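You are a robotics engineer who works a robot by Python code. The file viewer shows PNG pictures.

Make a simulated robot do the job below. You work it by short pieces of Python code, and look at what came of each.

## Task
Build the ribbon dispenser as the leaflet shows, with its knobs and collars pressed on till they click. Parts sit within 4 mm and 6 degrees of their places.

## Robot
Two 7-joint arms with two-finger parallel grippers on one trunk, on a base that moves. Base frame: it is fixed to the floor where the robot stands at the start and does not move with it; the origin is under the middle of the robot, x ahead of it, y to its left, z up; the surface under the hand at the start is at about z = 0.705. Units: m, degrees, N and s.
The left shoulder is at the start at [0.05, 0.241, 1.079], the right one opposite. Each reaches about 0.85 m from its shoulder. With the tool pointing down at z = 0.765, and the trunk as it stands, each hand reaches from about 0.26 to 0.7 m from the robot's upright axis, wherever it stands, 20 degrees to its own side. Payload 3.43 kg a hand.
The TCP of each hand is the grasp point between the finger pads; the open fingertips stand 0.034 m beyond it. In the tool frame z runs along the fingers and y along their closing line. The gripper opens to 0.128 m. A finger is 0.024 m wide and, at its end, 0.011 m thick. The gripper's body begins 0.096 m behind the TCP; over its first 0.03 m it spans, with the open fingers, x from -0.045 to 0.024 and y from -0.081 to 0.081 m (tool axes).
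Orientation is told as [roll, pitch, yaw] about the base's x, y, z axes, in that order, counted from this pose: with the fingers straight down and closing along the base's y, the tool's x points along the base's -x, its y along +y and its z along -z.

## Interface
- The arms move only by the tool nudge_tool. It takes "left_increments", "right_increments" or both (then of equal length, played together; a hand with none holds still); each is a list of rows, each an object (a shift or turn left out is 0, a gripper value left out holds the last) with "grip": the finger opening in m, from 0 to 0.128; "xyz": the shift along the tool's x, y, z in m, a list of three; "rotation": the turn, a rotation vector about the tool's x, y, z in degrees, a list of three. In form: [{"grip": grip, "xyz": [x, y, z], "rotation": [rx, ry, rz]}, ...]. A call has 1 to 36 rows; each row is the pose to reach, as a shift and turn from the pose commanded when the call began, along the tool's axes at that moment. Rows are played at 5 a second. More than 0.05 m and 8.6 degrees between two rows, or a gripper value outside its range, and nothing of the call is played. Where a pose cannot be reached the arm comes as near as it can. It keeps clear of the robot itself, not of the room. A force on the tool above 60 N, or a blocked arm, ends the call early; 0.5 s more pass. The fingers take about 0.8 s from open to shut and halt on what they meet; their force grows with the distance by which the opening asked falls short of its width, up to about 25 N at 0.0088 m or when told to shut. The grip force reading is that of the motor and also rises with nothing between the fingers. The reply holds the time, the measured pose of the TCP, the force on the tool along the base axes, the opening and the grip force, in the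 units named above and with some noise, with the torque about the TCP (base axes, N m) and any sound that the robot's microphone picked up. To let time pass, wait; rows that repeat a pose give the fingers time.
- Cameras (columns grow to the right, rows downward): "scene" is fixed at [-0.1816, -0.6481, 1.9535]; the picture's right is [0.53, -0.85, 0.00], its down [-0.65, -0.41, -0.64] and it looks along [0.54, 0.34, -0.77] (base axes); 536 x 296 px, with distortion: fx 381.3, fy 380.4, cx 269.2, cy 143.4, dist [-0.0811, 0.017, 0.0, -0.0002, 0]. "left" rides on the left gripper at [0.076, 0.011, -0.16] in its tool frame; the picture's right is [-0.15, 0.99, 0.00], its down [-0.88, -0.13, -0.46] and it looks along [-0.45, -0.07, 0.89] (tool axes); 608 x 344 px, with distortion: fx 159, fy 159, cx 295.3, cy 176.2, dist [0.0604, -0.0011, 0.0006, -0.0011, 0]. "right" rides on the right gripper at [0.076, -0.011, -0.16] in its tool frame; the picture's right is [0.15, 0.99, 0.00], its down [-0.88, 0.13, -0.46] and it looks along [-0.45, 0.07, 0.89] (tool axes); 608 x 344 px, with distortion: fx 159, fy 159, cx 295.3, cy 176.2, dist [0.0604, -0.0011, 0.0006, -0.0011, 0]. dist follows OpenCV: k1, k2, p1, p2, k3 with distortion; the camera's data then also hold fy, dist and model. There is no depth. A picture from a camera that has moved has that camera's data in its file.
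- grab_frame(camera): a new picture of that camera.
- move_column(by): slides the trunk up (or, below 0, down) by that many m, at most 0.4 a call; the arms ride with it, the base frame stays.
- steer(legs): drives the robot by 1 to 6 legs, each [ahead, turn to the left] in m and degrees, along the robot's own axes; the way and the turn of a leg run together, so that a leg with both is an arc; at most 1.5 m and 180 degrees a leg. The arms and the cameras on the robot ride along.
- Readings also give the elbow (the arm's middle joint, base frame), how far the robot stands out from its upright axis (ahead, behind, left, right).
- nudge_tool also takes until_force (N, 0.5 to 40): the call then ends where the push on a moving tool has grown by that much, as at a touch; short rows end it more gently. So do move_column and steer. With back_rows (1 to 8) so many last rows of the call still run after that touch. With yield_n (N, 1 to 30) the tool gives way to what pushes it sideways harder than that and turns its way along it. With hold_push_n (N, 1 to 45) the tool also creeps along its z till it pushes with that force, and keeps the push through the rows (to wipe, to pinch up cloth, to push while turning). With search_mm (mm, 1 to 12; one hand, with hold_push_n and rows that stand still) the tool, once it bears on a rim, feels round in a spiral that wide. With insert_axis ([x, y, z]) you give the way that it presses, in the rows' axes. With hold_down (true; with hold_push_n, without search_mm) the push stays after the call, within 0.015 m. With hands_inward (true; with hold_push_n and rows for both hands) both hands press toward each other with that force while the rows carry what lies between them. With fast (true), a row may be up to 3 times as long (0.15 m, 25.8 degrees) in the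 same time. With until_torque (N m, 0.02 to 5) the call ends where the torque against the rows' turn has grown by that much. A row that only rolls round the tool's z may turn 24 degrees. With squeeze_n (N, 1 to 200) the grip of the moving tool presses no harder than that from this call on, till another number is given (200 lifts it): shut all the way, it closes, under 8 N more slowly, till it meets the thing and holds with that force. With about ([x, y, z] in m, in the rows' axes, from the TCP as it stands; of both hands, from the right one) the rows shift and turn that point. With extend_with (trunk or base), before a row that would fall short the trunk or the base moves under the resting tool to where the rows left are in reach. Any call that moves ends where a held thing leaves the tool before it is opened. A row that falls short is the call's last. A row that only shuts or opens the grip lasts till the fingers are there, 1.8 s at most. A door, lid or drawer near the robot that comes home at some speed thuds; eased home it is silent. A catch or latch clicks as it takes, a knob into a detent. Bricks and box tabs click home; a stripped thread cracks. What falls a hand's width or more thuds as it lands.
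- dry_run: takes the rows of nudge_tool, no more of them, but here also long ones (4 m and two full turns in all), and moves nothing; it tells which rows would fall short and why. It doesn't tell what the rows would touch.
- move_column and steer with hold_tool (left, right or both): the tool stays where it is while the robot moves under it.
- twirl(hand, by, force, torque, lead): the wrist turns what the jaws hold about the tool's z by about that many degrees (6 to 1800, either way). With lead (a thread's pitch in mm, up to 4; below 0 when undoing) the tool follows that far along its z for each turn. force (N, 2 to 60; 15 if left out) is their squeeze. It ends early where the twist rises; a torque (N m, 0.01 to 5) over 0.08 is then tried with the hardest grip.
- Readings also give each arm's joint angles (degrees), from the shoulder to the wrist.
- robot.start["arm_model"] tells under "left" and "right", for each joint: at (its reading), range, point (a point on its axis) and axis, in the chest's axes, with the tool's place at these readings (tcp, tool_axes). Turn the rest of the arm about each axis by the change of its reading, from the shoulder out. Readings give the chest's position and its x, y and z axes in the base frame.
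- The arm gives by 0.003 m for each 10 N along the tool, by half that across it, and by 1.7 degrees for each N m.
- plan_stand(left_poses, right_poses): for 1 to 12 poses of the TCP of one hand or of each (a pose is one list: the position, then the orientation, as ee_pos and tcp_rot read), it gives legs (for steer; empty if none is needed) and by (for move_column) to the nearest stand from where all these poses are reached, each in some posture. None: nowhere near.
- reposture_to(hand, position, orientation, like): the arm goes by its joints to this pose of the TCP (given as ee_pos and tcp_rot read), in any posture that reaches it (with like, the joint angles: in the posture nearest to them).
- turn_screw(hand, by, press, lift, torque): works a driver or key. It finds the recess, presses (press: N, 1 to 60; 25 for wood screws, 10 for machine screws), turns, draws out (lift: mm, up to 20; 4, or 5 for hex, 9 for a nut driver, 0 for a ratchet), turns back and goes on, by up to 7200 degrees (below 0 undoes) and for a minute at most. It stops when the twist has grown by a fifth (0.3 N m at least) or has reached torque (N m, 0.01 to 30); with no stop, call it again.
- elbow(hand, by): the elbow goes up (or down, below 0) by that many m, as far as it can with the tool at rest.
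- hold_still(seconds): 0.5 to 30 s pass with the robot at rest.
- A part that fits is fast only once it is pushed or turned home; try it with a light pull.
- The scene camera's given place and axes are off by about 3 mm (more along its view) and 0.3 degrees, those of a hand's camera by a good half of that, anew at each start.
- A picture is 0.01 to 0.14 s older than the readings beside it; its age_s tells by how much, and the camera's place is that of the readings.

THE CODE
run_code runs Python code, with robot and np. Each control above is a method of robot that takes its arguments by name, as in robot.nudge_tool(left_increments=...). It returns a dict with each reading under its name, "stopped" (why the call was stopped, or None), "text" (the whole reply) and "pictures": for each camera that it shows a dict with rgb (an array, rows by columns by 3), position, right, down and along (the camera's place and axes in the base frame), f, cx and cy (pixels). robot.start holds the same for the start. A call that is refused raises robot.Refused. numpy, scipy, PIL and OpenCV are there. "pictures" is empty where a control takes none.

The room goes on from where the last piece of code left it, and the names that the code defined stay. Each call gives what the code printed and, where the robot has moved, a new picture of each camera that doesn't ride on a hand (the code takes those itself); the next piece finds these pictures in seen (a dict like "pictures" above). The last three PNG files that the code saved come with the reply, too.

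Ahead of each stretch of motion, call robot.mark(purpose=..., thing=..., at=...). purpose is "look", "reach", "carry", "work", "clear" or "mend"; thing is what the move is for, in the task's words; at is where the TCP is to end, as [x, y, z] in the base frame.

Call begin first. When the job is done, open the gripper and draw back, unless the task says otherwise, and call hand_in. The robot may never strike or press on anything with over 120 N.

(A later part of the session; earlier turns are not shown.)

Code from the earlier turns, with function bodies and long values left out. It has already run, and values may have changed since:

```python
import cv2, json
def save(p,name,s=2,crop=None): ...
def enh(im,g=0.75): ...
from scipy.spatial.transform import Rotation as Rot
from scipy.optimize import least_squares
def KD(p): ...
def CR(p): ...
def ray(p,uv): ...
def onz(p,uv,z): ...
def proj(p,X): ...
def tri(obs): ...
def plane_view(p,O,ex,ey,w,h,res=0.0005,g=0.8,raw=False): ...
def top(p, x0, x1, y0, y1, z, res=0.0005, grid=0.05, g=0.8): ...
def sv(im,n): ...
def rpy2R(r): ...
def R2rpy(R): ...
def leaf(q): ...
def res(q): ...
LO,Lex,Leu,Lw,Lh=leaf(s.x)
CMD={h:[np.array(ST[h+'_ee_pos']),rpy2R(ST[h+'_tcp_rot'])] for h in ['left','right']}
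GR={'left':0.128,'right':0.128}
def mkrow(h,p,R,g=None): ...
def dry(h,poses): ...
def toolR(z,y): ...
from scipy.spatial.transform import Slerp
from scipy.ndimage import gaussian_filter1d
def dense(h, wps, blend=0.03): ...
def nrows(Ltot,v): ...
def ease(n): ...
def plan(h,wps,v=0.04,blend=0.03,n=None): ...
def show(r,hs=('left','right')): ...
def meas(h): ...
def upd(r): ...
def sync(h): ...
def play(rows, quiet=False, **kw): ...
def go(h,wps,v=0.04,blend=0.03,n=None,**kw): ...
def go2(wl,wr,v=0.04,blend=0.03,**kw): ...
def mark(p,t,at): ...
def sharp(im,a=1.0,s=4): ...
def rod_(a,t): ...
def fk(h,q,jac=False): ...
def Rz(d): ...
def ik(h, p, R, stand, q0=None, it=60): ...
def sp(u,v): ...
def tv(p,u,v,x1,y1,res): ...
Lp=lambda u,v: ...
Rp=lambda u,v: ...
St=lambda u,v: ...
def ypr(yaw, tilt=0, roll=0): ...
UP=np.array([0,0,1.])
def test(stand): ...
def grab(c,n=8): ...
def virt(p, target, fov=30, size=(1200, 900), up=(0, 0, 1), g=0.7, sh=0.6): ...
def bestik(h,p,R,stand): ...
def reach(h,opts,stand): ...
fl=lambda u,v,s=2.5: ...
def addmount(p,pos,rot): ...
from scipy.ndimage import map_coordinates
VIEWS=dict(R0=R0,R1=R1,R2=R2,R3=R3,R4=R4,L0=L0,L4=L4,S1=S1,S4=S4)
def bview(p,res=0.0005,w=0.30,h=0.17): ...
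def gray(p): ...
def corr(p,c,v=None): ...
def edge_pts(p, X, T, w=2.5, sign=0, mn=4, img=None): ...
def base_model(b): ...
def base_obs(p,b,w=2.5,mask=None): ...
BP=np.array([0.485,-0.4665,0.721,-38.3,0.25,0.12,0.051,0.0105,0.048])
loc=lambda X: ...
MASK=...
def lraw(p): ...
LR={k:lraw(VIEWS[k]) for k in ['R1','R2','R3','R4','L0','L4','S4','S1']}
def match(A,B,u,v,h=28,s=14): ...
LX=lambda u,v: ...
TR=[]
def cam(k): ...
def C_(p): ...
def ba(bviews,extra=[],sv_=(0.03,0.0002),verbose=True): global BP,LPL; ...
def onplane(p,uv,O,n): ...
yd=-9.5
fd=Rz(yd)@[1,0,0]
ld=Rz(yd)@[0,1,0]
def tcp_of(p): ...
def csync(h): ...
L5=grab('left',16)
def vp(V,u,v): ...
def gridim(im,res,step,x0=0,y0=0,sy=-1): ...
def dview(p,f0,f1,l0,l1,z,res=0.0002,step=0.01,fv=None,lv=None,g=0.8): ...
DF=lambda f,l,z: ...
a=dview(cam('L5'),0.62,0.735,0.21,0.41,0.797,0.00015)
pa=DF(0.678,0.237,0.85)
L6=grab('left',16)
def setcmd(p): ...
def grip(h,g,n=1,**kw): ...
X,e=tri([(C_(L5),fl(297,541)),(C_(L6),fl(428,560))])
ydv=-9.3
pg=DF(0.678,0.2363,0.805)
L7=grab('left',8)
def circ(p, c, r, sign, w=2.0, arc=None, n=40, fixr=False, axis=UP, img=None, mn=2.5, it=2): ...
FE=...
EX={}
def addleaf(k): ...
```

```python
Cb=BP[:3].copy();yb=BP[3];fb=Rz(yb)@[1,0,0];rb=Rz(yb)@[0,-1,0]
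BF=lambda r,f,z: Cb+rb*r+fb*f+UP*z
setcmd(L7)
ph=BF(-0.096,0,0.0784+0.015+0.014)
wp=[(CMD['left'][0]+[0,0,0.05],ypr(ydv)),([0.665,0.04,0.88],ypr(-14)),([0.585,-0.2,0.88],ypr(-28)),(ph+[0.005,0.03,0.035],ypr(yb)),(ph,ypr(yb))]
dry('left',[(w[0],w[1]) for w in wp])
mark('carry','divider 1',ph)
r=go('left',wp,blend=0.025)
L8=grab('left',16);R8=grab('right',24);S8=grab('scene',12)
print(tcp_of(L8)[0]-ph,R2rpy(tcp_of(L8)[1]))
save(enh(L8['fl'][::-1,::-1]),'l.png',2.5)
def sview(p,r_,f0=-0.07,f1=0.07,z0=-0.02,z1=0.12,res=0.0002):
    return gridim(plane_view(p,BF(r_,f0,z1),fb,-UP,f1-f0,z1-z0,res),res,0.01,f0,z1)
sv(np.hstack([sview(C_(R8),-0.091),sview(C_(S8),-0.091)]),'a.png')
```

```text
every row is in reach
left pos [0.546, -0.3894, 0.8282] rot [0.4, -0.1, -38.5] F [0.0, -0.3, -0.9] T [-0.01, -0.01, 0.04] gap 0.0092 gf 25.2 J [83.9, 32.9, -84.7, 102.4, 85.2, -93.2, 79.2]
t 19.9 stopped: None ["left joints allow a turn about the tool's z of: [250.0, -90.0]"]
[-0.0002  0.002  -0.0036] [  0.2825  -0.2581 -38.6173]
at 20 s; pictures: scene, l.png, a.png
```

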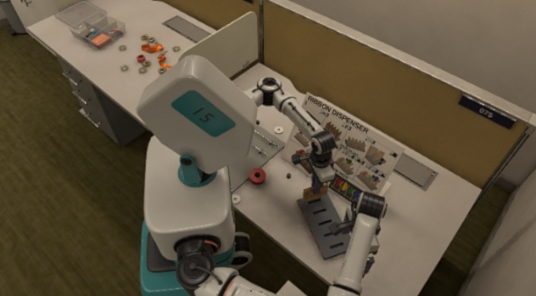

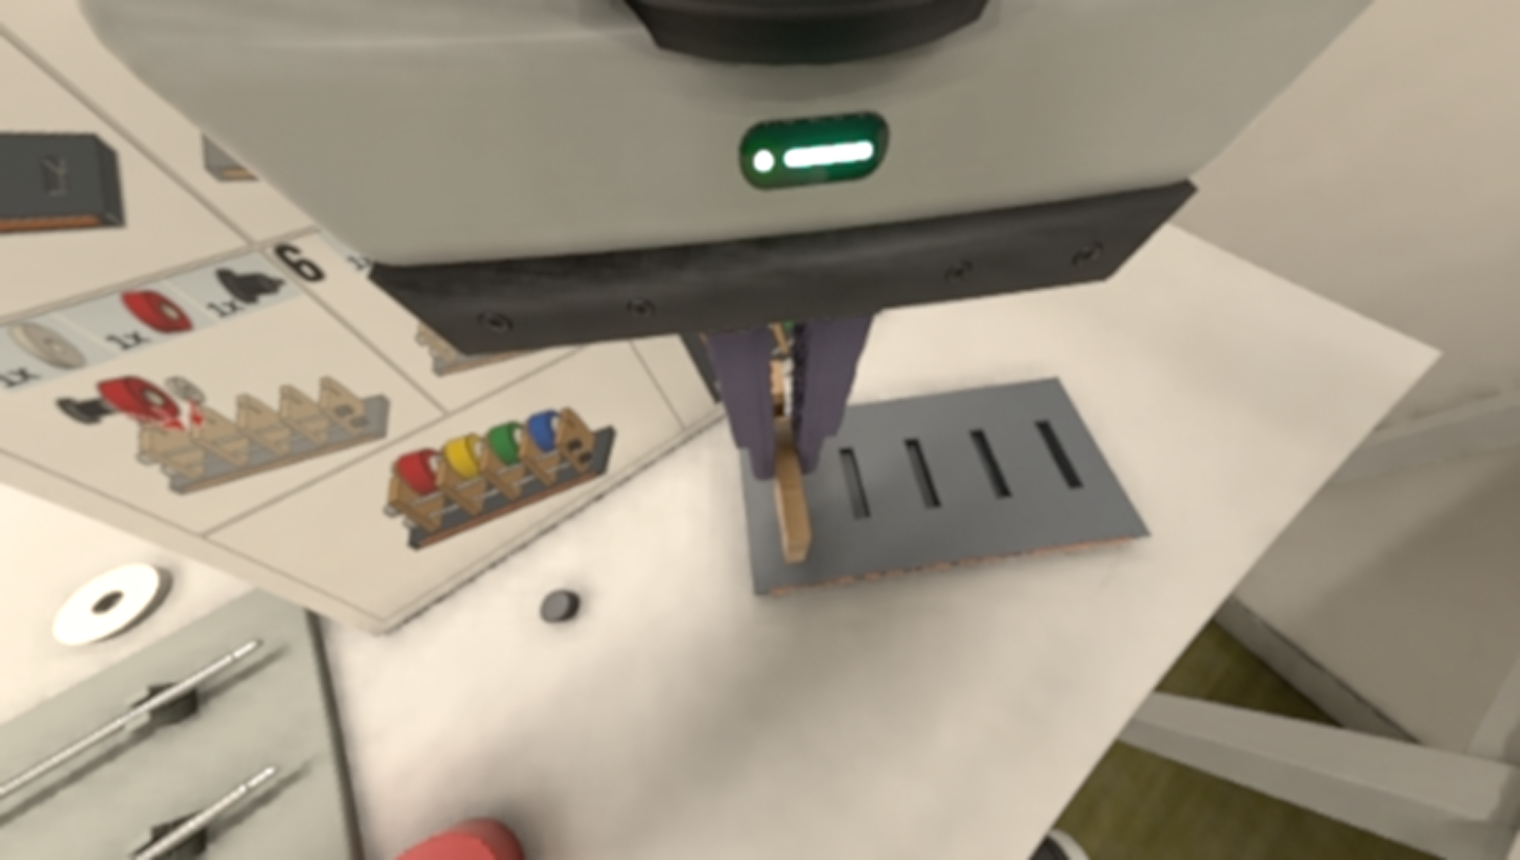

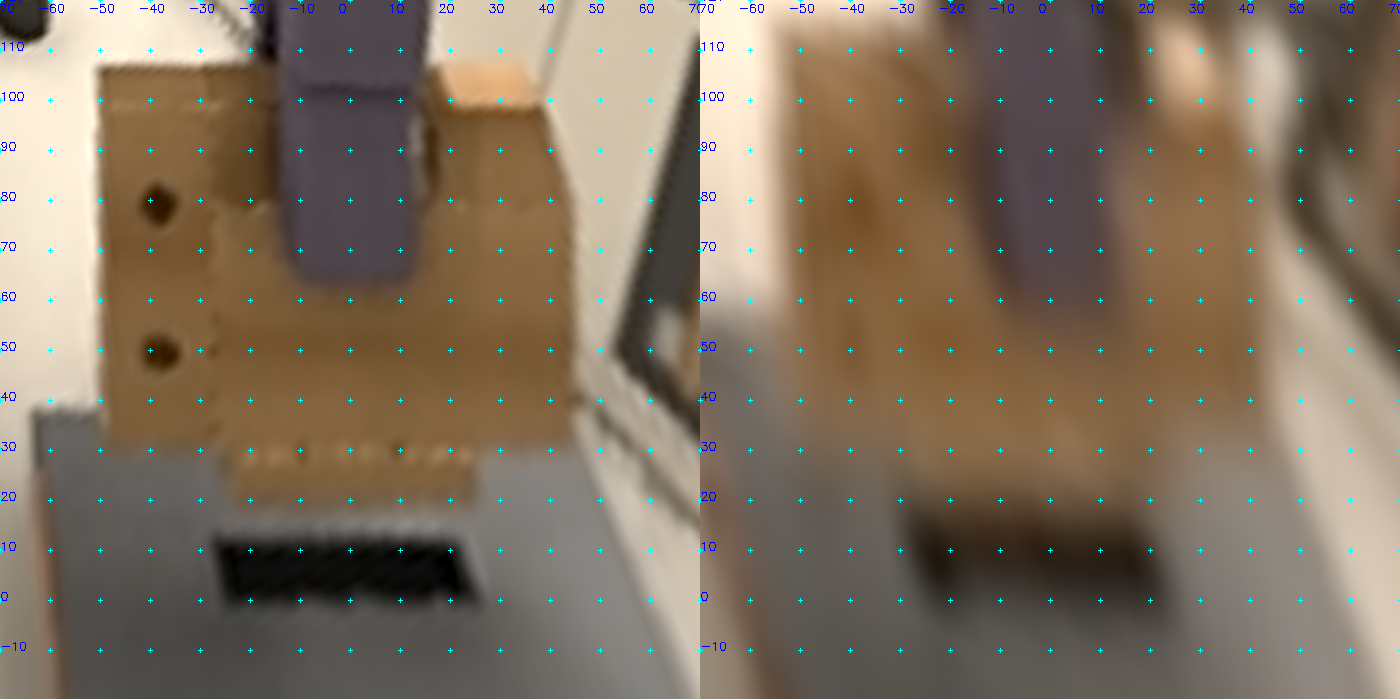

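```python
OFF={h:[np.zeros(3),np.eye(3)] for h in ('left','right')}
def mkrow(h,p,R,g=None):
    p0,R0=CMD[h]
    d={'xyz':[float(v) for v in (OFF[h][1]@R0).T@(np.array(p)-p0)],'rotation':[float(v) for v in Rot.from_matrix(R0.T@R).as_rotvec(degrees=True)]}
    if g is not None: d['grip']=float(g)
    return d
def believe(h,P_,R_):
    OFF[h]=[OFF[h][0]+CMD[h][0]-P_,OFF[h][1]@CMD[h][1]@R_.T];CMD[h]=[np.array(P_),R_]
def setcmd(p): believe(p['cam'],*tcp_of(p))
def useoff(h,o=None):
    o=[np.zeros(3),np.eye(3)] if o is None else o
    believe(h,CMD[h][0]+OFF[h][0]-o[0],o[1].T@OFF[h][1]@CMD[h][1])
def offs(h): return (OFF[h][0]*1000).round(1),Rot.from_matrix(OFF[h][1]).as_rotvec(degrees=True).round(2)
CMD['left']=list(tcp_of(L8))
BIAS={'left':-0.22,'right':-0.08,'scene':-0.15}
def localize(p,mask=None,b=None,sr=0.08,sp_=0.001,verbose=True):
    b=BP if b is None else b
    q=C_(p);v=np.zeros(6);X=base_model(b)[0]
    for w in (2.5,1.5):
        o=base_obs(corr(q,v),b,w,mask)
        f=lambda v: np.r_[(((proj(corr(q,v),X[o['i']])-o['e'])*o['n']).sum(1)+BIAS[p['cam']]*o['sg'])/0.3,v/np.r_[[np.radians(sr)]*3,[sp_]*3]]
        s=least_squares(f,v,loss='soft_l1',x_scale=0.001);v=s.x
    out=corr(q,v)
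    if verbose: print('loc',p['cam'],len(o['i']),'med px %.2f'%(0.3*np.median(abs(s.fun))),'shift of base in view (r,f) mm',((onz(q,proj(out,b[:3]),b[2])-b[:3])@np.c_[rb,fb]*1000).round(2))
    out['v']=v;return out
DPOLY=np.array([(-0.050,0),(-0.025,0),(-0.025,-0.011),(0.025,-0.011),(0.025,0),(0.046,0),(0.046,0.050),(0.040,0.070),(0.021,0.070),(0.0185,0.064),(0.0185,0.05),(0.0095,0.05),(0.0095,0.064),(0.007,0.07),(-0.050,0.070)])
def prism_sil(poly,th,cl,step=0.003):
    # local axes (r,f,z); cl: camera in local axes. silhouette samples, tangents and outward directions
    X=[];T=[];N=[];n=len(poly);vis=[];nr=[]
    for i in range(n):
        a,b=poly[i],poly[(i+1)%n];d=(b-a)/np.linalg.norm(b-a);nn=np.array([0,d[1],-d[0]]);nr.append(nn);vis.append(nn@(cl-np.r_[0,a])>0)
    for i in range(n):
        a,b=poly[i],poly[(i+1)%n];L=np.linalg.norm(b-a);d=np.r_[0,(b-a)/L]
        for s in (-1,1):
            if (s*cl[0]>th/2)!=vis[i]:
                for t in np.arange(0.003,L-0.0025,step): X.append(np.r_[s*th/2,a]+d*t);T.append(d);N.append(nr[i]+[s,0,0])
        if vis[i]!=vis[i-1] and np.cross(nr[i-1],nr[i])[0]>0:
            for t in (-0.002,0,0.002): X.append(np.r_[t,a]);T.append([1,0,0]);N.append(nr[i]+nr[i-1])
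    return np.array(X),np.array(T,float),np.array(N)
def chroma(p):
    if 'ch' not in p: p['ch']=(p['fl'][...,0]-p['fl'][...,2]).astype(np.float32)
    return p['ch']
def fit_div(views,P0,R0,use,prior=(0.5,0.002),draw=None):
    x=np.zeros(6);pose=lambda x:(P0+R0@x[3:],R0@Rot.from_rotvec(x[:3]).as_matrix())
    for w in (2.5,1.5):
        P_,R_=pose(x);obs=[]
        for p,u in zip(views,use):
            X,T,N=prism_sil(DPOLY,0.010,R_.T@(p['position']-P_));k=u(X);X,T,N=X[k],T[k],N[k];W=P_+X@R_.T
            uv=proj(p,W);t=proj(p,W+T@R_.T*1e-4)-uv;nn=np.c_[-t[:,1],t[:,0]];sg=-np.sign((nn*(proj(p,W+N@R_.T*1e-4)-uv)).sum(1))
            e,nn,ok,st=edge_pts(p,W,T@R_.T,w,sg,4,chroma(p));obs.append((p,X[ok],e[ok],nn[ok]))
        def f(x):
            P_,R_=pose(x);return np.r_[np.concatenate([((proj(p,P_+X@R_.T)-e)*nn).sum(1)/0.35 for p,X,e,nn in obs]),x/np.r_[[np.radians(prior[0])]*3,[prior[1]]*3]]
        s=least_squares(f,x,loss='soft_l1',x_scale=0.001);x=s.x
    P_,R_=pose(x)
    if draw:
        ims=[]
        for p,X,e,nn in obs:
            im,V=virt(p,P_+R_@[0,0,0.03],2*np.degrees(0.08/np.linalg.norm(P_-p['position'])),(700,700),up=fb if p['cam']=='left' else UP);im=im.copy()
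            for q in proj(V,p['position']+ray(p,e)): cv2.circle(im,tuple(int(round(a)) for a in q),2,(0,255,0),-1)
            for q in proj(V,P_+X@R_.T): cv2.circle(im,tuple(int(round(a)) for a in q),1,(255,0,0),-1)
            ims.append(im)
        sv(np.hstack(ims),draw)
    return P_,R_,[len(o[1]) for o in obs],0.35*np.median(abs(s.fun))
RB=np.c_[rb,fb,UP]
def in_hand(p,dz=0.0784,df=0.0):
    P_,R_=tcp_of(p);Rd=np.c_[-R_[:,1],-R_[:,0],-R_[:,2]];return P_+R_[:,2]*dz+Rd[:,1]*df,Rd
def rel(P_,R_): return ((P_-Cb)@RB*1000).round(2),Rot.from_matrix(RB.T@R_).as_rotvec(degrees=True).round(2)
lo=lambda X:((X-Cb)@rb,(X-Cb)@fb)
cl=localize(L8,lambda X:lo(X)[0]>-0.06);cr=localize(R8,lambda X:~((lo(X)[1]>0.04)&(abs(lo(X)[0]-0.05)<0.04))&(lo(X)[0]>-0.11))
P0,R0_=in_hand(L8);print('by tcp',rel(P0,R0_))
useL=lambda X:(X[:,1]<-0.02)&(X[:,2]>-0.001); useR=lambda X:(abs(X[:,1])>0.019)&(X[:,2]<0.045)|(X[:,2]<0)|(X[:,1]<-0.045)
P_,R_,n,m=fit_div([cl,cr],P0,R0_,[useL,useR],draw='a.png');print('fit',rel(P_,R_),n,m)
P1,R1_,n,m=fit_div([cl],P0,R0_,[useL]);print('fit left',rel(P1,R1_),n,m)
```

```text
loc left 108 med px 0.10 shift of base in view (r,f) mm [0.7  0.28]
loc right 114 med px 0.09 shift of base in view (r,f) mm [0.27 0.28]
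by tcp (array([-97.83,  -1.04,  25.36]), array([ 0.26,  0.28, -0.22]))
fit (array([-99.32,   1.25,  25.9 ]), array([-0.9 ,  0.33,  1.57])) [41, 67] 0.1976876537703687
fit left (array([-98.2 ,   1.13,  26.24]), array([ 0.16,  0.24, -0.14])) [41] 0.10418386077339498
at 20 s; pictures: a.png
```

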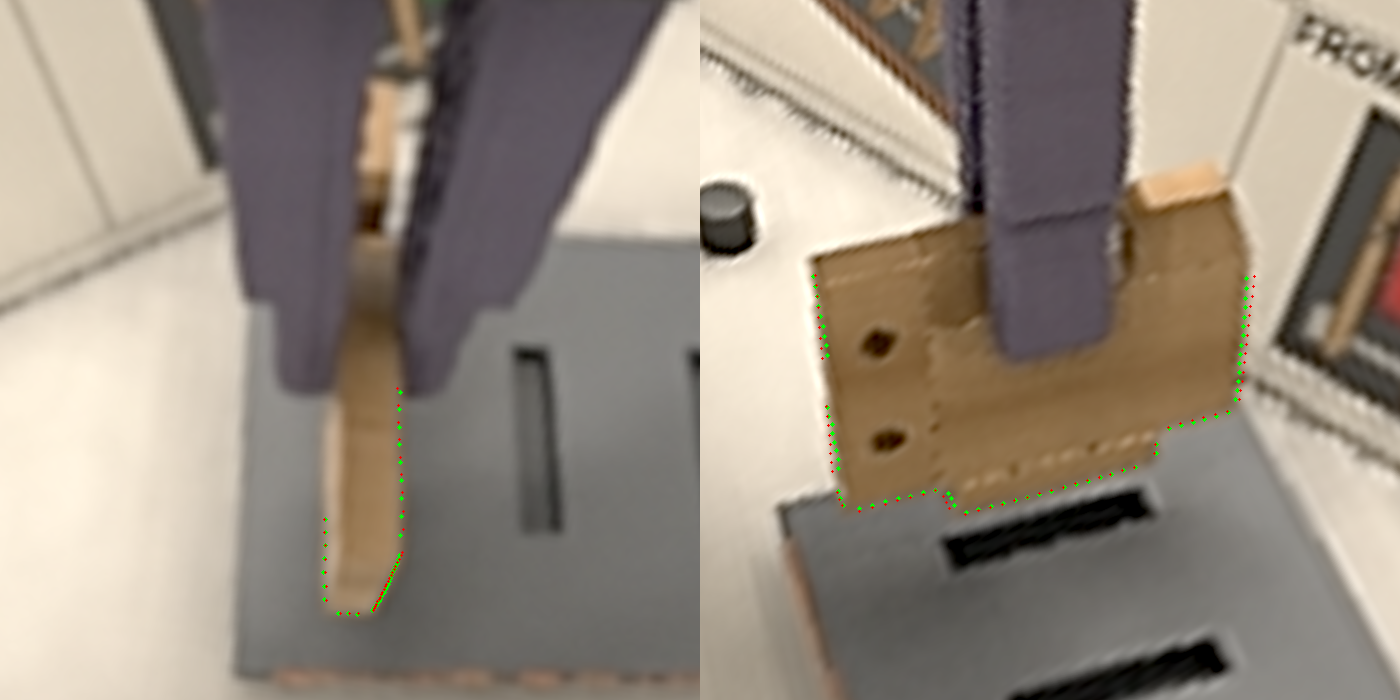

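```python
def prof(p,A,B,wvec,img=None,n=400,m=9):
    g=gray(p) if img is None else img
    t=np.linspace(0,1,n);pr=0
    for o in np.linspace(-1,1,m):
        uv=proj(p,A+np.outer(t,B-A)+o*wvec);pr=pr+map_coordinates(g,[uv[:,1],uv[:,0]],order=3,mode='nearest')/m
    return t*np.linalg.norm(B-A),pr
def edge_at(t,pr,t0,w,sign,sg=0.0004):
    d=gaussian_filter1d(pr,sg/(t[1]-t[0]),order=1)*sign;k=np.where(abs(t-t0)<w)[0];i=k[d[k].argmax()]
    j=i;l=i
    while j>0 and d[j]>0.5*d[i]: j-=1
    while l<len(d)-1 and d[l]>0.5*d[i]: l+=1
    return float((t[j:l+1]*d[j:l+1]).sum()/d[j:l+1].sum())
rr=-0.0982+0.005
for nm,z,h,a,b in (('tab',0.0205,0.002,-0.025,0.025),('body',0.031,0.002,-0.049,0.047)):
    for img,s in ((chroma(cr),1),):
        t,pr=prof(cr,BF(rr,-0.06,z),BF(rr,0.06,z),UP*h,img);e=np.array([edge_at(t,pr,a+0.06,0.004,s),edge_at(t,pr,b+0.06,0.004,-s)])-0.06;print(nm,e*1000,e.mean()*1000)
t,pr=prof(cr,BF(rr,0.01,0.008),BF(rr,0.01,0.038),fb*0.01,chroma(cr));print('tab bottom',edge_at(t,pr,0.007,0.004,1)+0.008)
t,pr=prof(cr,BF(rr,0.036,0.008),BF(rr,0.036,0.038),fb*0.005,chroma(cr));print('shoulder',edge_at(t,pr,0.018,0.004,1)+0.008)
t,pr=prof(cr,BF(-0.096,-0.06,0),BF(-0.096,0.06,0),rb*0.002);e=np.array([edge_at(t,pr,0.035,0.004,-1),edge_at(t,pr,0.085,0.004,1)])-0.06;print('slot',e*1000,e.mean()*1000)
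im=gridim(plane_view(cr,BF(rr,-0.06,0.105),fb,-UP,0.12,0.115,0.0001),0.0001,0.005,-0.06,0.105);sv(im,'a.png')
```

```text
tab [-24.0505  25.8495] 0.8994813197128227
body [-49.3392  45.2721] -2.0335232291934062
tab bottom 0.016213534212176618
shoulder 0.027044350656321634
slot [-25.324   25.2709] -0.026545483568330558
at 20 s; pictures: a.png
```

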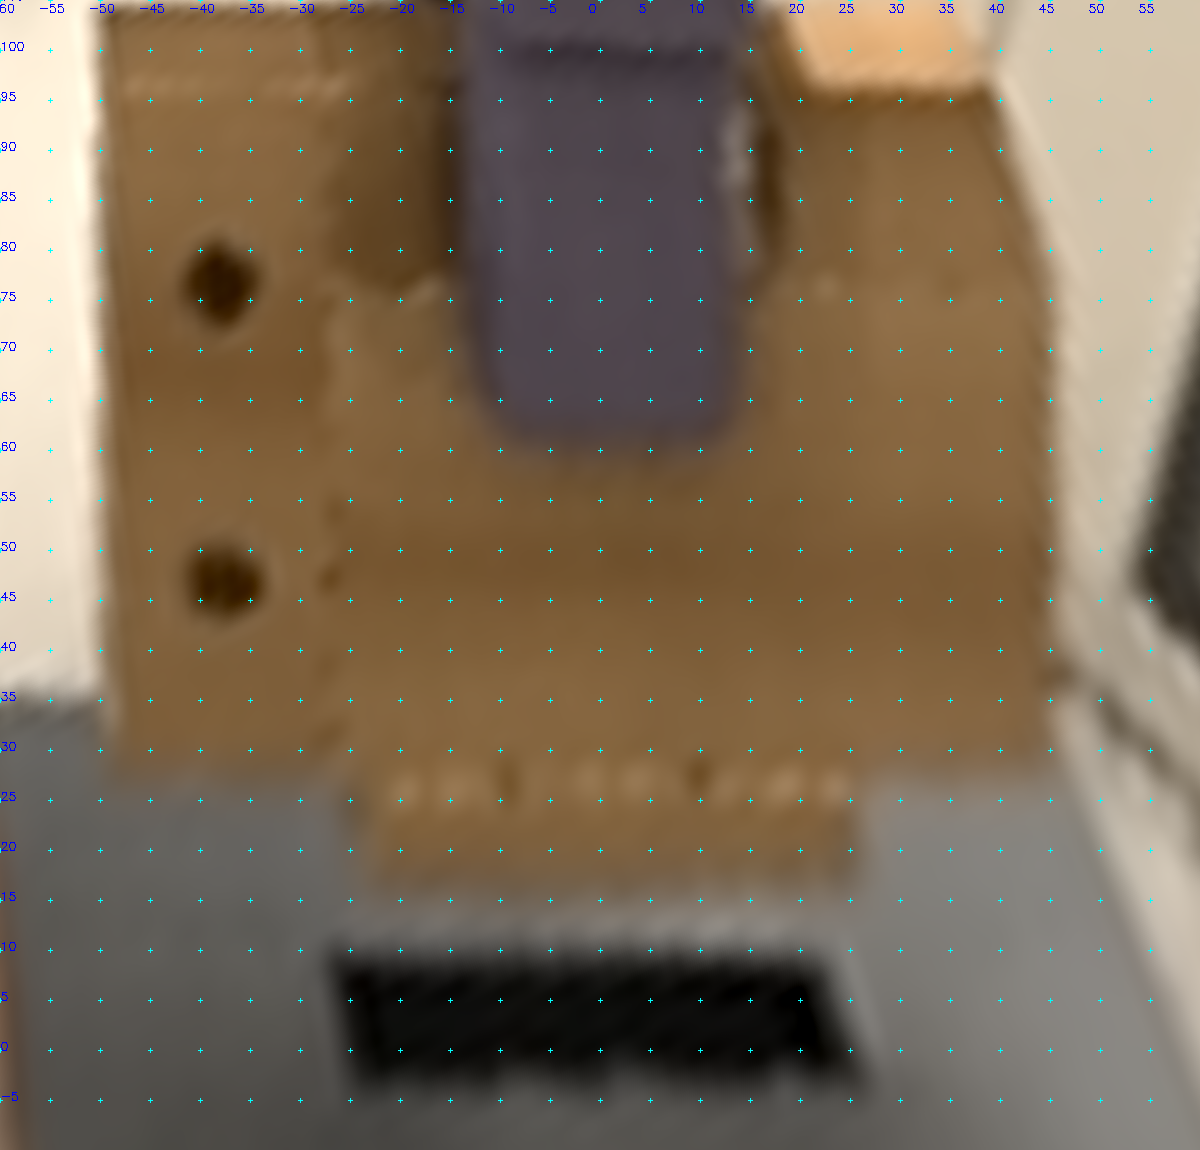

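```python
DPOLY=np.array([(-0.050,0),(-0.025,0),(-0.025,-0.011),(0.025,-0.011),(0.025,0),(0.045,0),(0.045,0.050),(0.038,0.070),(0.020,0.070),(0.0175,0.064),(0.0175,0.05),(0.0085,0.05),(0.0085,0.064),(0.006,0.07),(-0.050,0.070)])
def carry_to(h,Pc,Rc,Pt,Rt):
    # tool pose that brings a held thing from (Pc,Rc) to (Pt,Rt)
    p,R=CMD[h];D=Rt@Rc.T;return Pt+D@(p-Pc),D@R
p,R=carry_to('left',P1,R1_,BF(-0.096,0,0.0135),RB)
mark('carry','divider 1',p-UP*0.0135)
r=go('left',[(p,R)],v=0.012)
def check_div(k,dz=0.0775,df=0.0022,draw=None):
    L=grab('left',12);Rr=grab('right',16);rk=-0.096+0.048*k
    cl=localize(L,lambda X:(lo(X)[0]>rk+0.03)|((lo(X)[1]>0.05)&False));cr=localize(Rr,lambda X:~((lo(X)[1]>0.04)&(abs(lo(X)[0]-0.05)<0.04))&(lo(X)[0]>rk+0.02),verbose=False)
    P0,R0_=in_hand(L,dz,df);print('by tcp',rel(P0,R0_))
    P1,R1_,n,m=fit_div([cl],P0,R0_,[useL],draw=draw);print('fit left',rel(P1,R1_),n,round(m,2))
    return P1,R1_,L,cl,cr
P1,R1_,L9,cl,cr=check_div(0)
rr=rel(P1,R1_)[0][0]/1000+0.005
sv(gridim(plane_view(cr,BF(rr,-0.06,0.06),fb,-UP,0.12,0.07,0.0001),0.0001,0.005,-0.06,0.06),'a.png')
```

```text
left pos [0.5428, -0.3905, 0.8154] rot [-0.2, 0.0, -38.5] F [-0.2, -0.2, -0.9] T [0.01, 0.01, -0.01] gap 0.0092 gf 24.5 J [82.4, 32.9, -85.2, 102.4, 84.0, -91.8, 79.2]
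t 20.7 stopped: None ["left joints allow a turn about the tool's z of: [250.0, -90.0]"]
loc left 107 med px 0.10 shift of base in view (r,f) mm [-0.95 -1.55]
by tcp (array([-96.58,  -2.6 ,  12.21]), array([ 0.01, -0.12, -0.09]))
fit left (array([-95.74,  -1.07,  12.9 ]), array([-0.15, -0.14, -0.05])) [41] 0.09
at 21 s; pictures: scene, a.png
```

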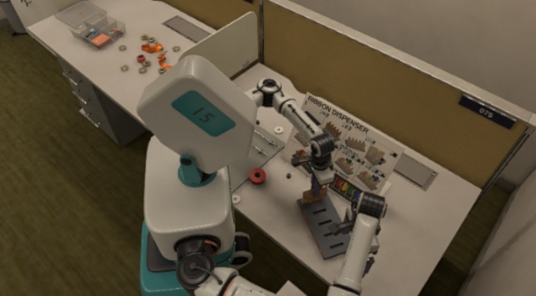

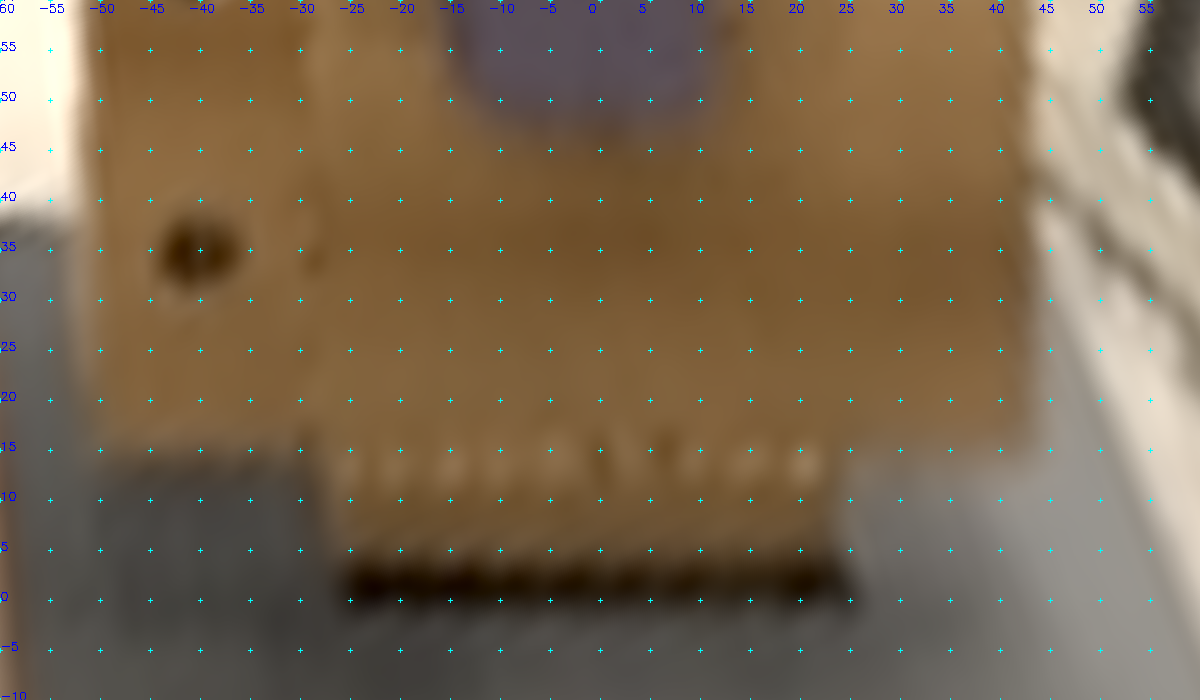

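```python
def sync(h):
    p=robot.grab_frame(camera=h)['pictures'][h];p['cam']=h;a,b=tcp_of(p);a2,b2=meas(h)
    CMD[h]=[(a+a2)/2,Rot.from_matrix([b,b2]).mean().as_matrix()];OFF[h]=[np.zeros(3),np.eye(3)]
def line(h,pts,**kw):
    R=CMD[h][1];return play({h:[(np.array(p),R,None) for p in pts]},**kw)
p=CMD['left'][0]+fb*0.0012-rb*0.0002
mark('work','divider 1',p-UP*0.013)
r=line('left',[p,p-UP*0.004,p-UP*0.008,p-UP*0.012,p-UP*0.016],until_force=6)
P1,R1_,L9,cl,cr=check_div(0)
rr=rel(P1,R1_)[0][0]/1000+0.005
sv(gridim(plane_view(cr,BF(rr,-0.06,0.06),fb,-UP,0.12,0.07,0.0001),0.0001,0.005,-0.06,0.06),'a.png')
```

```text
left pos [0.544, -0.3915, 0.8013] rot [-0.2, 0.1, -38.5] F [0.8, 0.1, 4.1] T [0.15, 0.15, -0.03] gap 0.0092 gf 25.6 J [81.0, 32.7, -85.9, 101.6, 82.6, -90.6, 78.6]
t 22.0 stopped: None ["left joints allow a turn about the tool's z of: [250.0, -90.0]"]
loc left 108 med px 0.09 shift of base in view (r,f) mm [0.15 0.83]
by tcp (array([-96.07,   0.87,   0.5 ]), array([-0.17, -0.23, -0.14]))
fit left (array([-95.39,   0.51,   0.96]), array([-0.36, -0.33, -0.16])) [41] 0.08
at 22 s; pictures: scene, a.png
```

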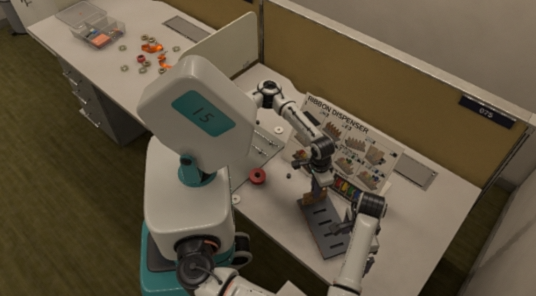

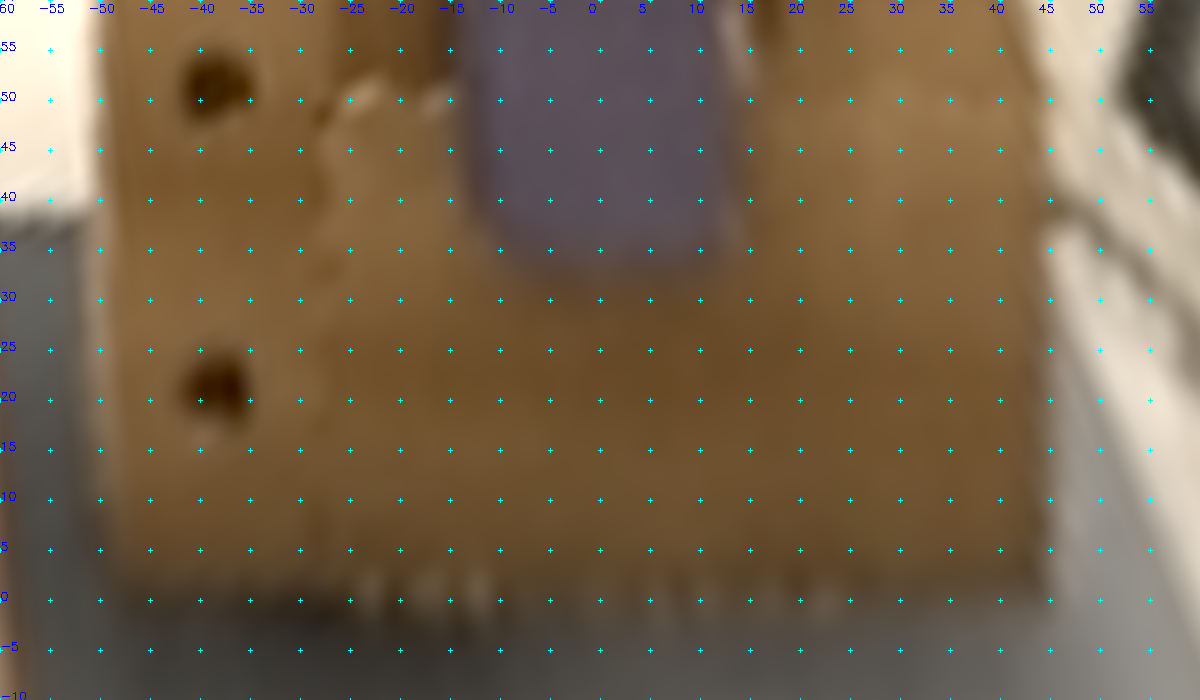

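```python
p=CMD['left'][0]
r=line('left',[p-UP*0.002,p-UP*0.004,p-UP*0.006],until_force=8)
seat=CMD['left'][0].copy()
DL=[0.2363,0.2701,0.304,0.338,0.372]
def to_rack(i,first_up=True):
    p,R=CMD['left'];pa=DF(0.678,DL[i],0.85)
    mark('clear','divider %d'%i,p+UP*0.05)
    r=grip('left',0.022)
    mark('reach','divider %d'%(i+1),pa)
    p,R=CMD['left']
    return go('left',[(p+UP*0.055,R),([0.59,-0.2,0.885],ypr(-28)),(DF(0.66,DL[i]-0.06,0.875),ypr(-12)),(pa,ypr(ydv))],blend=0.025)
r=to_rack(1)
def rack_fit(i,L,draw=None):
    c=C_(L);P0=DF(0.6806,DL[i],0.727);R0_=np.c_[Rz(ydv)@[0,-1,0],Rz(ydv)@[1,0,0],UP]
    # top face edges (bright) and the front edge
    out=[]
    for f in (0.638,0.648,0.66):
        t,pr=prof(c,DF(f,DL[i]-0.012,0.797),DF(f,DL[i]+0.012,0.797),fd*0.003,chroma(c)+0.5*gray(c));e=np.array([edge_at(t,pr,0.007,0.003,1),edge_at(t,pr,0.017,0.003,-1)])-0.012+DL[i];out.append(e)
    print('edges',np.array(out).round(4).tolist())
    sv(dview(c,0.62,0.735,DL[i]-0.04,DL[i]+0.06,0.797,0.00012,0.005),'a.png')
L10=grab('left',12);rack_fit(1,L10);a,b=tcp_of(L10);print(a@fd,a@ld,a[2],R2rpy(b),meas('left')[0]@fd,meas('left')[0]@ld)
```

```text
left pos [0.5439, -0.3917, 0.8013] rot [-0.2, 0.1, -38.5] F [1.0, 0.4, 1.4] T [0.0, -0.03, 0.01] gap 0.0092 gf 24.7 J [81.0, 32.7, -85.8, 101.6, 82.5, -90.7, 78.7]
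t 23.2 stopped: stopped in row 3 (left hand): the force on the tool changed by as much as was asked; the commanded pose now lies on the row's line, as far along as the tool got ["left joints allow a turn about the tool's z of: [250.0, -90.0]", "stopped in row 3 (left hand): the force on the tool changed by as much as was asked; the commanded pose now lies on the row's line, as far along as the tool got"]
left pos [0.5436, -0.3911, 0.8012] rot [-0.1, 0.1, -38.5] F [0.4, 0.3, 0.5] T [0.0, 0.0, -0.02] gap 0.0222 gf 0.1 J [80.9, 32.7, -85.8, 101.8, 82.5, -90.7, 78.8]
t 24.0 stopped: None ["left joints allow a turn about the tool's z of: [250.0, -90.0]"]
left pos [0.7104, 0.1568, 0.8498] rot [0.1, 0.3, -9.5] F [0.0, -0.6, -0.7] T [0.06, -0.01, -0.05] gap 0.0222 gf 0.1 J [85.5, 129.6, -86.6, 111.0, 92.7, -89.2, 20.6]
t 27.9 stopped: None ["left joints allow a turn about the tool's z of: [190.0, -150.0]"]
edges [[0.2646, 0.2754], [0.265, 0.2754], [0.2653, 0.2759]]
0.675708247961621 0.27202815658789364 0.8485868494446599 [ 0.1033  0.2224 -9.2294] 0.6747778267330949 0.2718994015244633
at 28 s; pictures: scene, a.png
```

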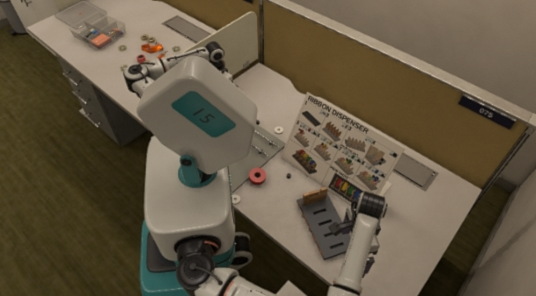

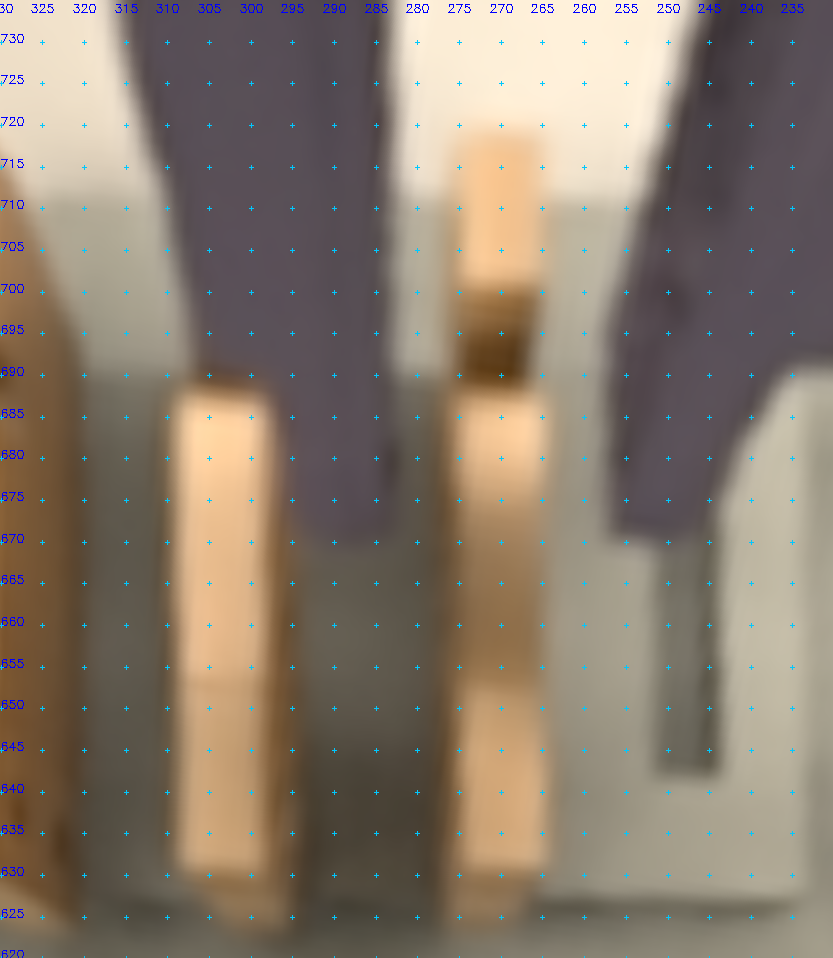

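```python
def play(rows,quiet=False,**kw):
    n=len(next(iter(rows.values())))
    for a in range(0,n,36):
        args={}
        for h in rows:
            ug=any(x[2] is not None and abs(x[2]-GR[h])>1e-6 for x in rows[h][a:a+36])
            args[h+'_increments']=[mkrow(h,p,R,g if ug else None) for p,R,g in rows[h][a:a+36]]
        r=robot.nudge_tool(**args,**kw); upd(r)
        for h in rows:
            p,R,g=rows[h][a:a+36][-1]
            if any(k in kw for k in ['hold_push_n','yield_n']): sync(h)
            elif r['stopped']:
                # on the rows' line, as far as the tool got
                Ps=[CMD[h][0]]+[np.array(x[0]) for x in rows[h][a:a+36]];Rs=[CMD[h][1]]+[x[1] for x in rows[h][a:a+36]];m=meas(h)[0];best=None
                for i in range(len(Ps)-1):
                    d=Ps[i+1]-Ps[i];t=np.clip((m-Ps[i])@d/max(d@d,1e-12),0,1);e=np.linalg.norm(Ps[i]+t*d-m)
                    if best is None or e<best[0]: best=(e,Ps[i]+t*d,Slerp([0,1],Rot.from_matrix([Rs[i],Rs[i+1]]))(t).as_matrix())
                CMD[h]=[best[1],best[2]]
            else: CMD[h]=[np.array(p),R]
            if g is not None: GR[h]=g
        if r['stopped']: break
    if not quiet: show(r,list(rows))
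    return r
def show(r,hs=('left','right')):
    for h in hs:
        if h+'_ee_pos' in r:
            print(h,'pos',r[h+'_ee_pos'],'rot',r[h+'_tcp_rot'],'F',r[h+'_force'],'T',r[h+'_wrist_torque'],'gap',r[h+'_finger_gap'],'gf',r[h+'_grasp_force'],'J',np.round(r[h+'_joint angles']).astype(int).tolist())
    known=['left_','right_','time:','trunk travel','robot x','stands out','chest','left joints allow','right joints allow']
    ex=[l for l in r['text'].split('\n') if not any(l.startswith(k) for k in known)]
    print('  t',r.get('time'),ex)
def pick_div(i,L,l=None):
    setcmd(L);pg=DF(0.678,DL[i] if l is None else l,0.805)
    mark('reach','divider %d'%(i+1),pg)
    go('left',[(pg,ypr(ydv))],v=0.02,quiet=True);r=grip('left',0.0)
    assert 0.008<r['left_finger_gap']<0.0105
def carry_div(i):
    ph=BF(-0.096+0.048*i,-0.0022,0.0775+0.011+0.010);p,R=CMD['left'];useoff('left');p,R=CMD['left']
    wp=[(p+[0,0,0.05],R),(DF(0.655,0.15,0.89),ypr(-14)),([0.575,-0.2,0.905],ypr(-28)),(ph-rb*0.03+UP*0.09,ypr(yb)),(ph+UP*0.06,ypr(yb)),(ph,ypr(yb))]
    mark('carry','divider %d'%(i+1),ph-UP*0.021)
    return go('left',wp,blend=0.02)
pick_div(1,L10);carry_div(1)
P1,R1_,L9,cl,cr=check_div(1,draw='a.png')
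```

```text
left pos [0.7113, 0.1544, 0.8079] rot [0.0, -0.4, -9.4] F [0.5, 1.4, 0.8] T [0.05, -0.01, -0.04] gap 0.0094 gf 25.4 J [88, 129, -96, 111, 88, -82, 21]
  t 29.8 []
left pos [0.5144, -0.4271, 0.819] rot [0.1, 0.0, -38.2] F [0.3, 0.1, 0.5] T [-0.01, -0.01, 0.01] gap 0.0093 gf 24.6 J [81, 24, -84, 96, 82, -94, 82]
  t 34.2 []
loc left 83 med px 0.08 shift of base in view (r,f) mm [ 0.46 -0.83]
by tcp (array([-48.94,  -1.42,  18.07]), array([0.02, 0.18, 0.22]))
fit left (array([-48.65,   0.12,  17.99]), array([-0.26, -0.1 ,  0.05])) [41] 0.1
at 34 s; pictures: scene, a.png
```

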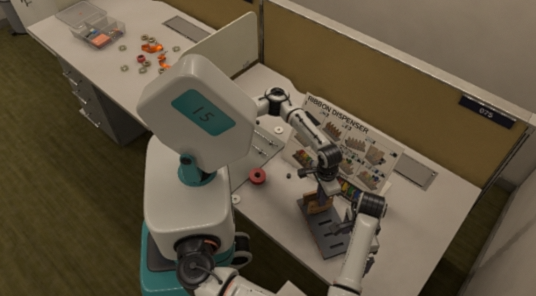

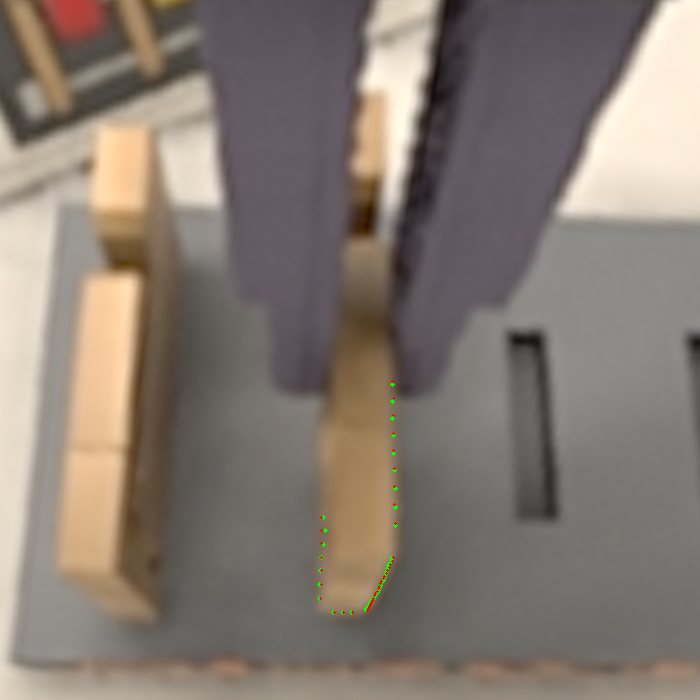

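```python
def div_pose(k,cl,cr,L,dz=0.0775,draw=None):
    P0,R0_=in_hand(L,dz,0.0022)
    P1,R1_,n,m=fit_div([cl],P0,R0_,[useL],prior=(0.25,0.002));a=rel(P1,R1_)[0]/1000;rr=a[0]+0.005
    # heights and tab ends from the right camera, at the lateral place that the left camera gives
    t,pr=prof(cr,BF(rr,0.036,a[2]-0.008),BF(rr,0.036,a[2]+0.008),fb*0.005,chroma(cr));zs=edge_at(t,pr,0.008,0.005,1)+a[2]-0.008
    t,pr=prof(cr,BF(rr,-0.06,zs-0.0055),BF(rr,0.06,zs-0.0055),UP*0.002,chroma(cr));e=np.array([edge_at(t,pr,0.035+a[1],0.004,1),edge_at(t,pr,0.085+a[1],0.004,-1)])-0.06
    print('left',rel(P1,R1_),'right: shoulder z %.1f tab'%(zs*1000),(e*1000).round(1),'mid %.2f'%(e.mean()*1000))
    if draw: sv(gridim(plane_view(cr,BF(rr,-0.06,0.06),fb,-UP,0.12,0.07,0.00012),0.00012,0.005,-0.06,0.06),draw)
    return BF(a[0],(a[1]+e.mean())/2,zs-0.0005),R1_
Pd,Rd=div_pose(1,cl,cr,L9,draw='a.png')
```

```text
left (array([-48.77,   0.21,  17.87]), array([-0.13, -0.04,  0.16])) right: shoulder z 16.3 tab [-25.4  24.7] mid -0.39
at 34 s; pictures: a.png
```

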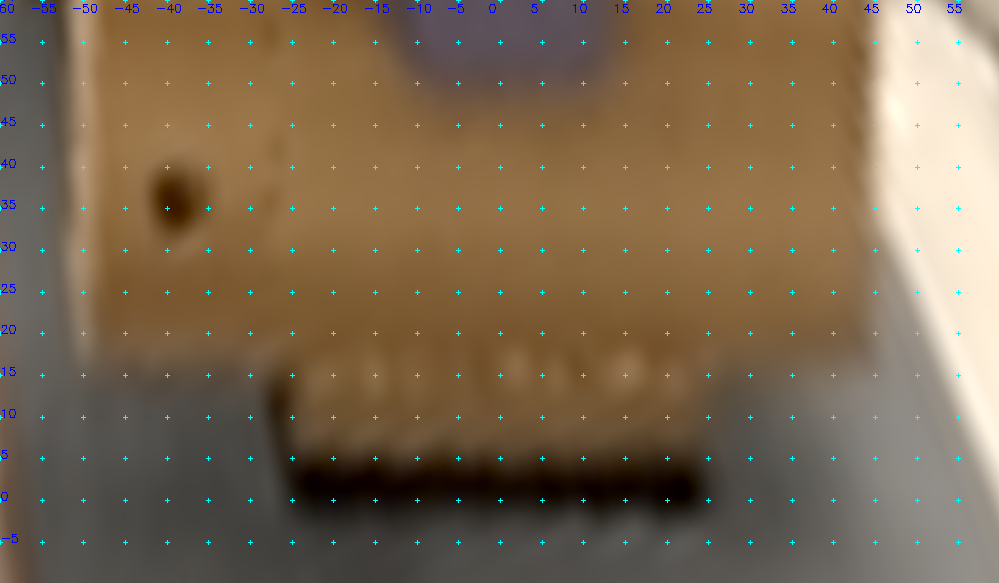

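```python
def insert_div(i,Pd,Rd):
    a=(Pd-Cb)@RB;p=CMD['left'][0]+rb*(-0.096+0.048*i-a[0])-fb*a[1];z=a[2]
    hs=[z-0.0135]+list(np.arange(z-0.009,z+0.0065,0.0045));hs=[max(x,0) for x in hs]
    mark('work','divider %d'%(i+1),p-UP*z)
    z0=meas('left')[0][2]
    r=line('left',[p-UP*x for x in hs],until_force=9)
    print('sank',round((z0-meas('left')[0][2])*1000,1),'of',round(z*1000,1))
insert_div(1,Pd,Rd)
def look_div(k):
    L=grab('left',10);Rr=grab('right',12);rk=-0.096+0.048*k
    cl=localize(L,lambda X:(lo(X)[0]>rk+0.025)|((lo(X)[0]<-0.11)),verbose=False);cr=localize(Rr,lambda X:~((lo(X)[1]>0.04)&(abs(lo(X)[0]-0.05)<0.04))&(lo(X)[0]>rk+0.015),verbose=False)
    return div_pose(k,cl,cr,L,draw='a.png')
_=look_div(1)
```

```text
left pos [0.5121, -0.4293, 0.8043] rot [0.2, -0.3, -38.3] F [-0.8, 2.7, 8.3] T [0.01, -0.19, 0.04] gap 0.0093 gf 25.3 J [80, 24, -84, 96, 81, -93, 82]
  t 35.5 []
sank 14.7 of 15.8
left (array([-47.25,  -0.07,   3.52]), array([0.24, 0.  , 0.2 ])) right: shoulder z 2.4 tab [-21.4  27. ] mid 2.80
at 36 s; pictures: scene, a.png
```

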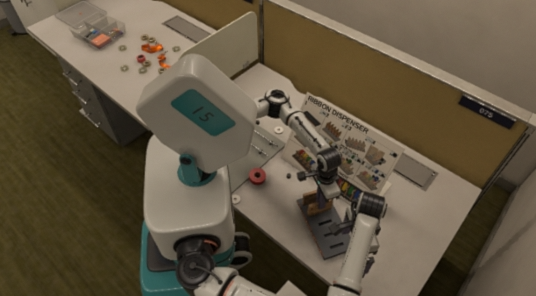

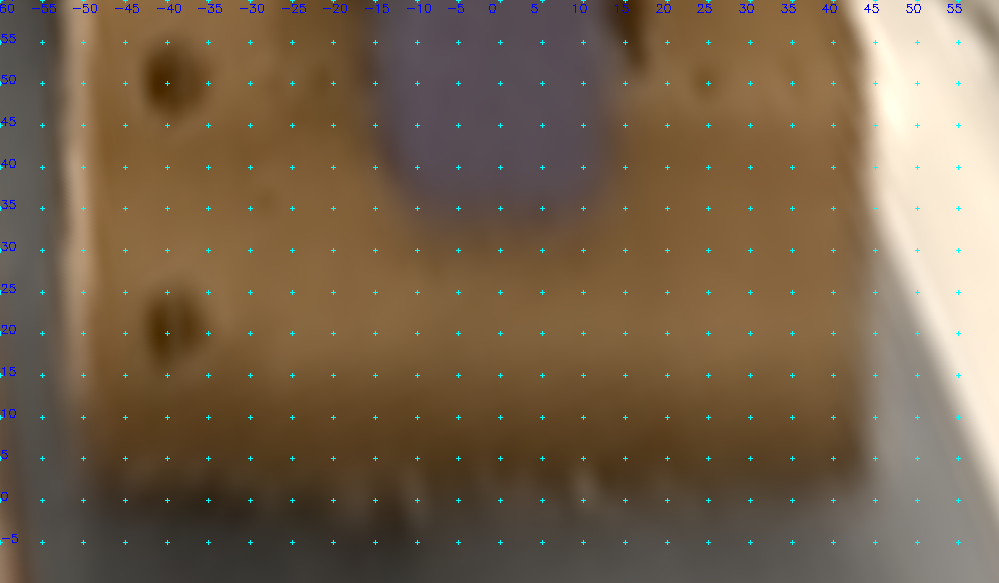

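```python
def to_rack(i,pa=None,Ra=None,g=0.022):
    p,R=CMD['left'];pa=DF(0.678,DL[i],0.85) if pa is None else pa
    mark('clear','divider %d'%i,p+UP*0.05)
    r=grip('left',0.022)
    mark('reach','divider %d'%(i+1),pa)
    useoff('left');p,R=CMD['left']
    return go('left',[(p+UP*0.06,R),([0.58,-0.2,0.89],ypr(-28)),(DF(0.66,DL[i]-0.06,0.875),ypr(-12) if Ra is None else Ra),(pa,ypr(ydv) if Ra is None else Ra,g)],blend=0.025)
r=to_rack(2)
L10=grab('left',12);rack_fit(2,L10);a,b=tcp_of(L10);print(a@fd,a@ld,a[2],R2rpy(b),meas('left')[0]@fd,meas('left')[0]@ld)
save(enh(L10['fl'][::-1,::-1]),'l.png',2.5)
R10=grab('right',12);save(enh(R10['fl'][::-1,::-1][140:280,120:320]),'r.png',6)
```

```text
left pos [0.512, -0.4293, 0.8044] rot [0.2, -0.4, -38.3] F [0.9, 0.8, 0.0] T [-0.03, 0.01, 0.01] gap 0.0223 gf 0.0 J [80, 24, -84, 96, 81, -93, 82]
  t 36.7 []
left pos [0.7155, 0.1891, 0.8514] rot [0.1, 0.1, -9.1] F [0.4, -0.2, -0.5] T [0.04, -0.01, 0.03] gap 0.0223 gf 0.1 J [83, 132, -87, 106, 94, -87, 14]
  t 41.1 []
edges [[0.2988, 0.3092], [0.2991, 0.309], [0.2998, 0.3092]]
0.6745488898764921 0.30525640897205253 0.8506518613699142 [ 0.0507  0.0289 -9.1542] 0.6744768456316349 0.30459816924400535
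at 41 s; pictures: scene, a.png, l.png, r.png
```

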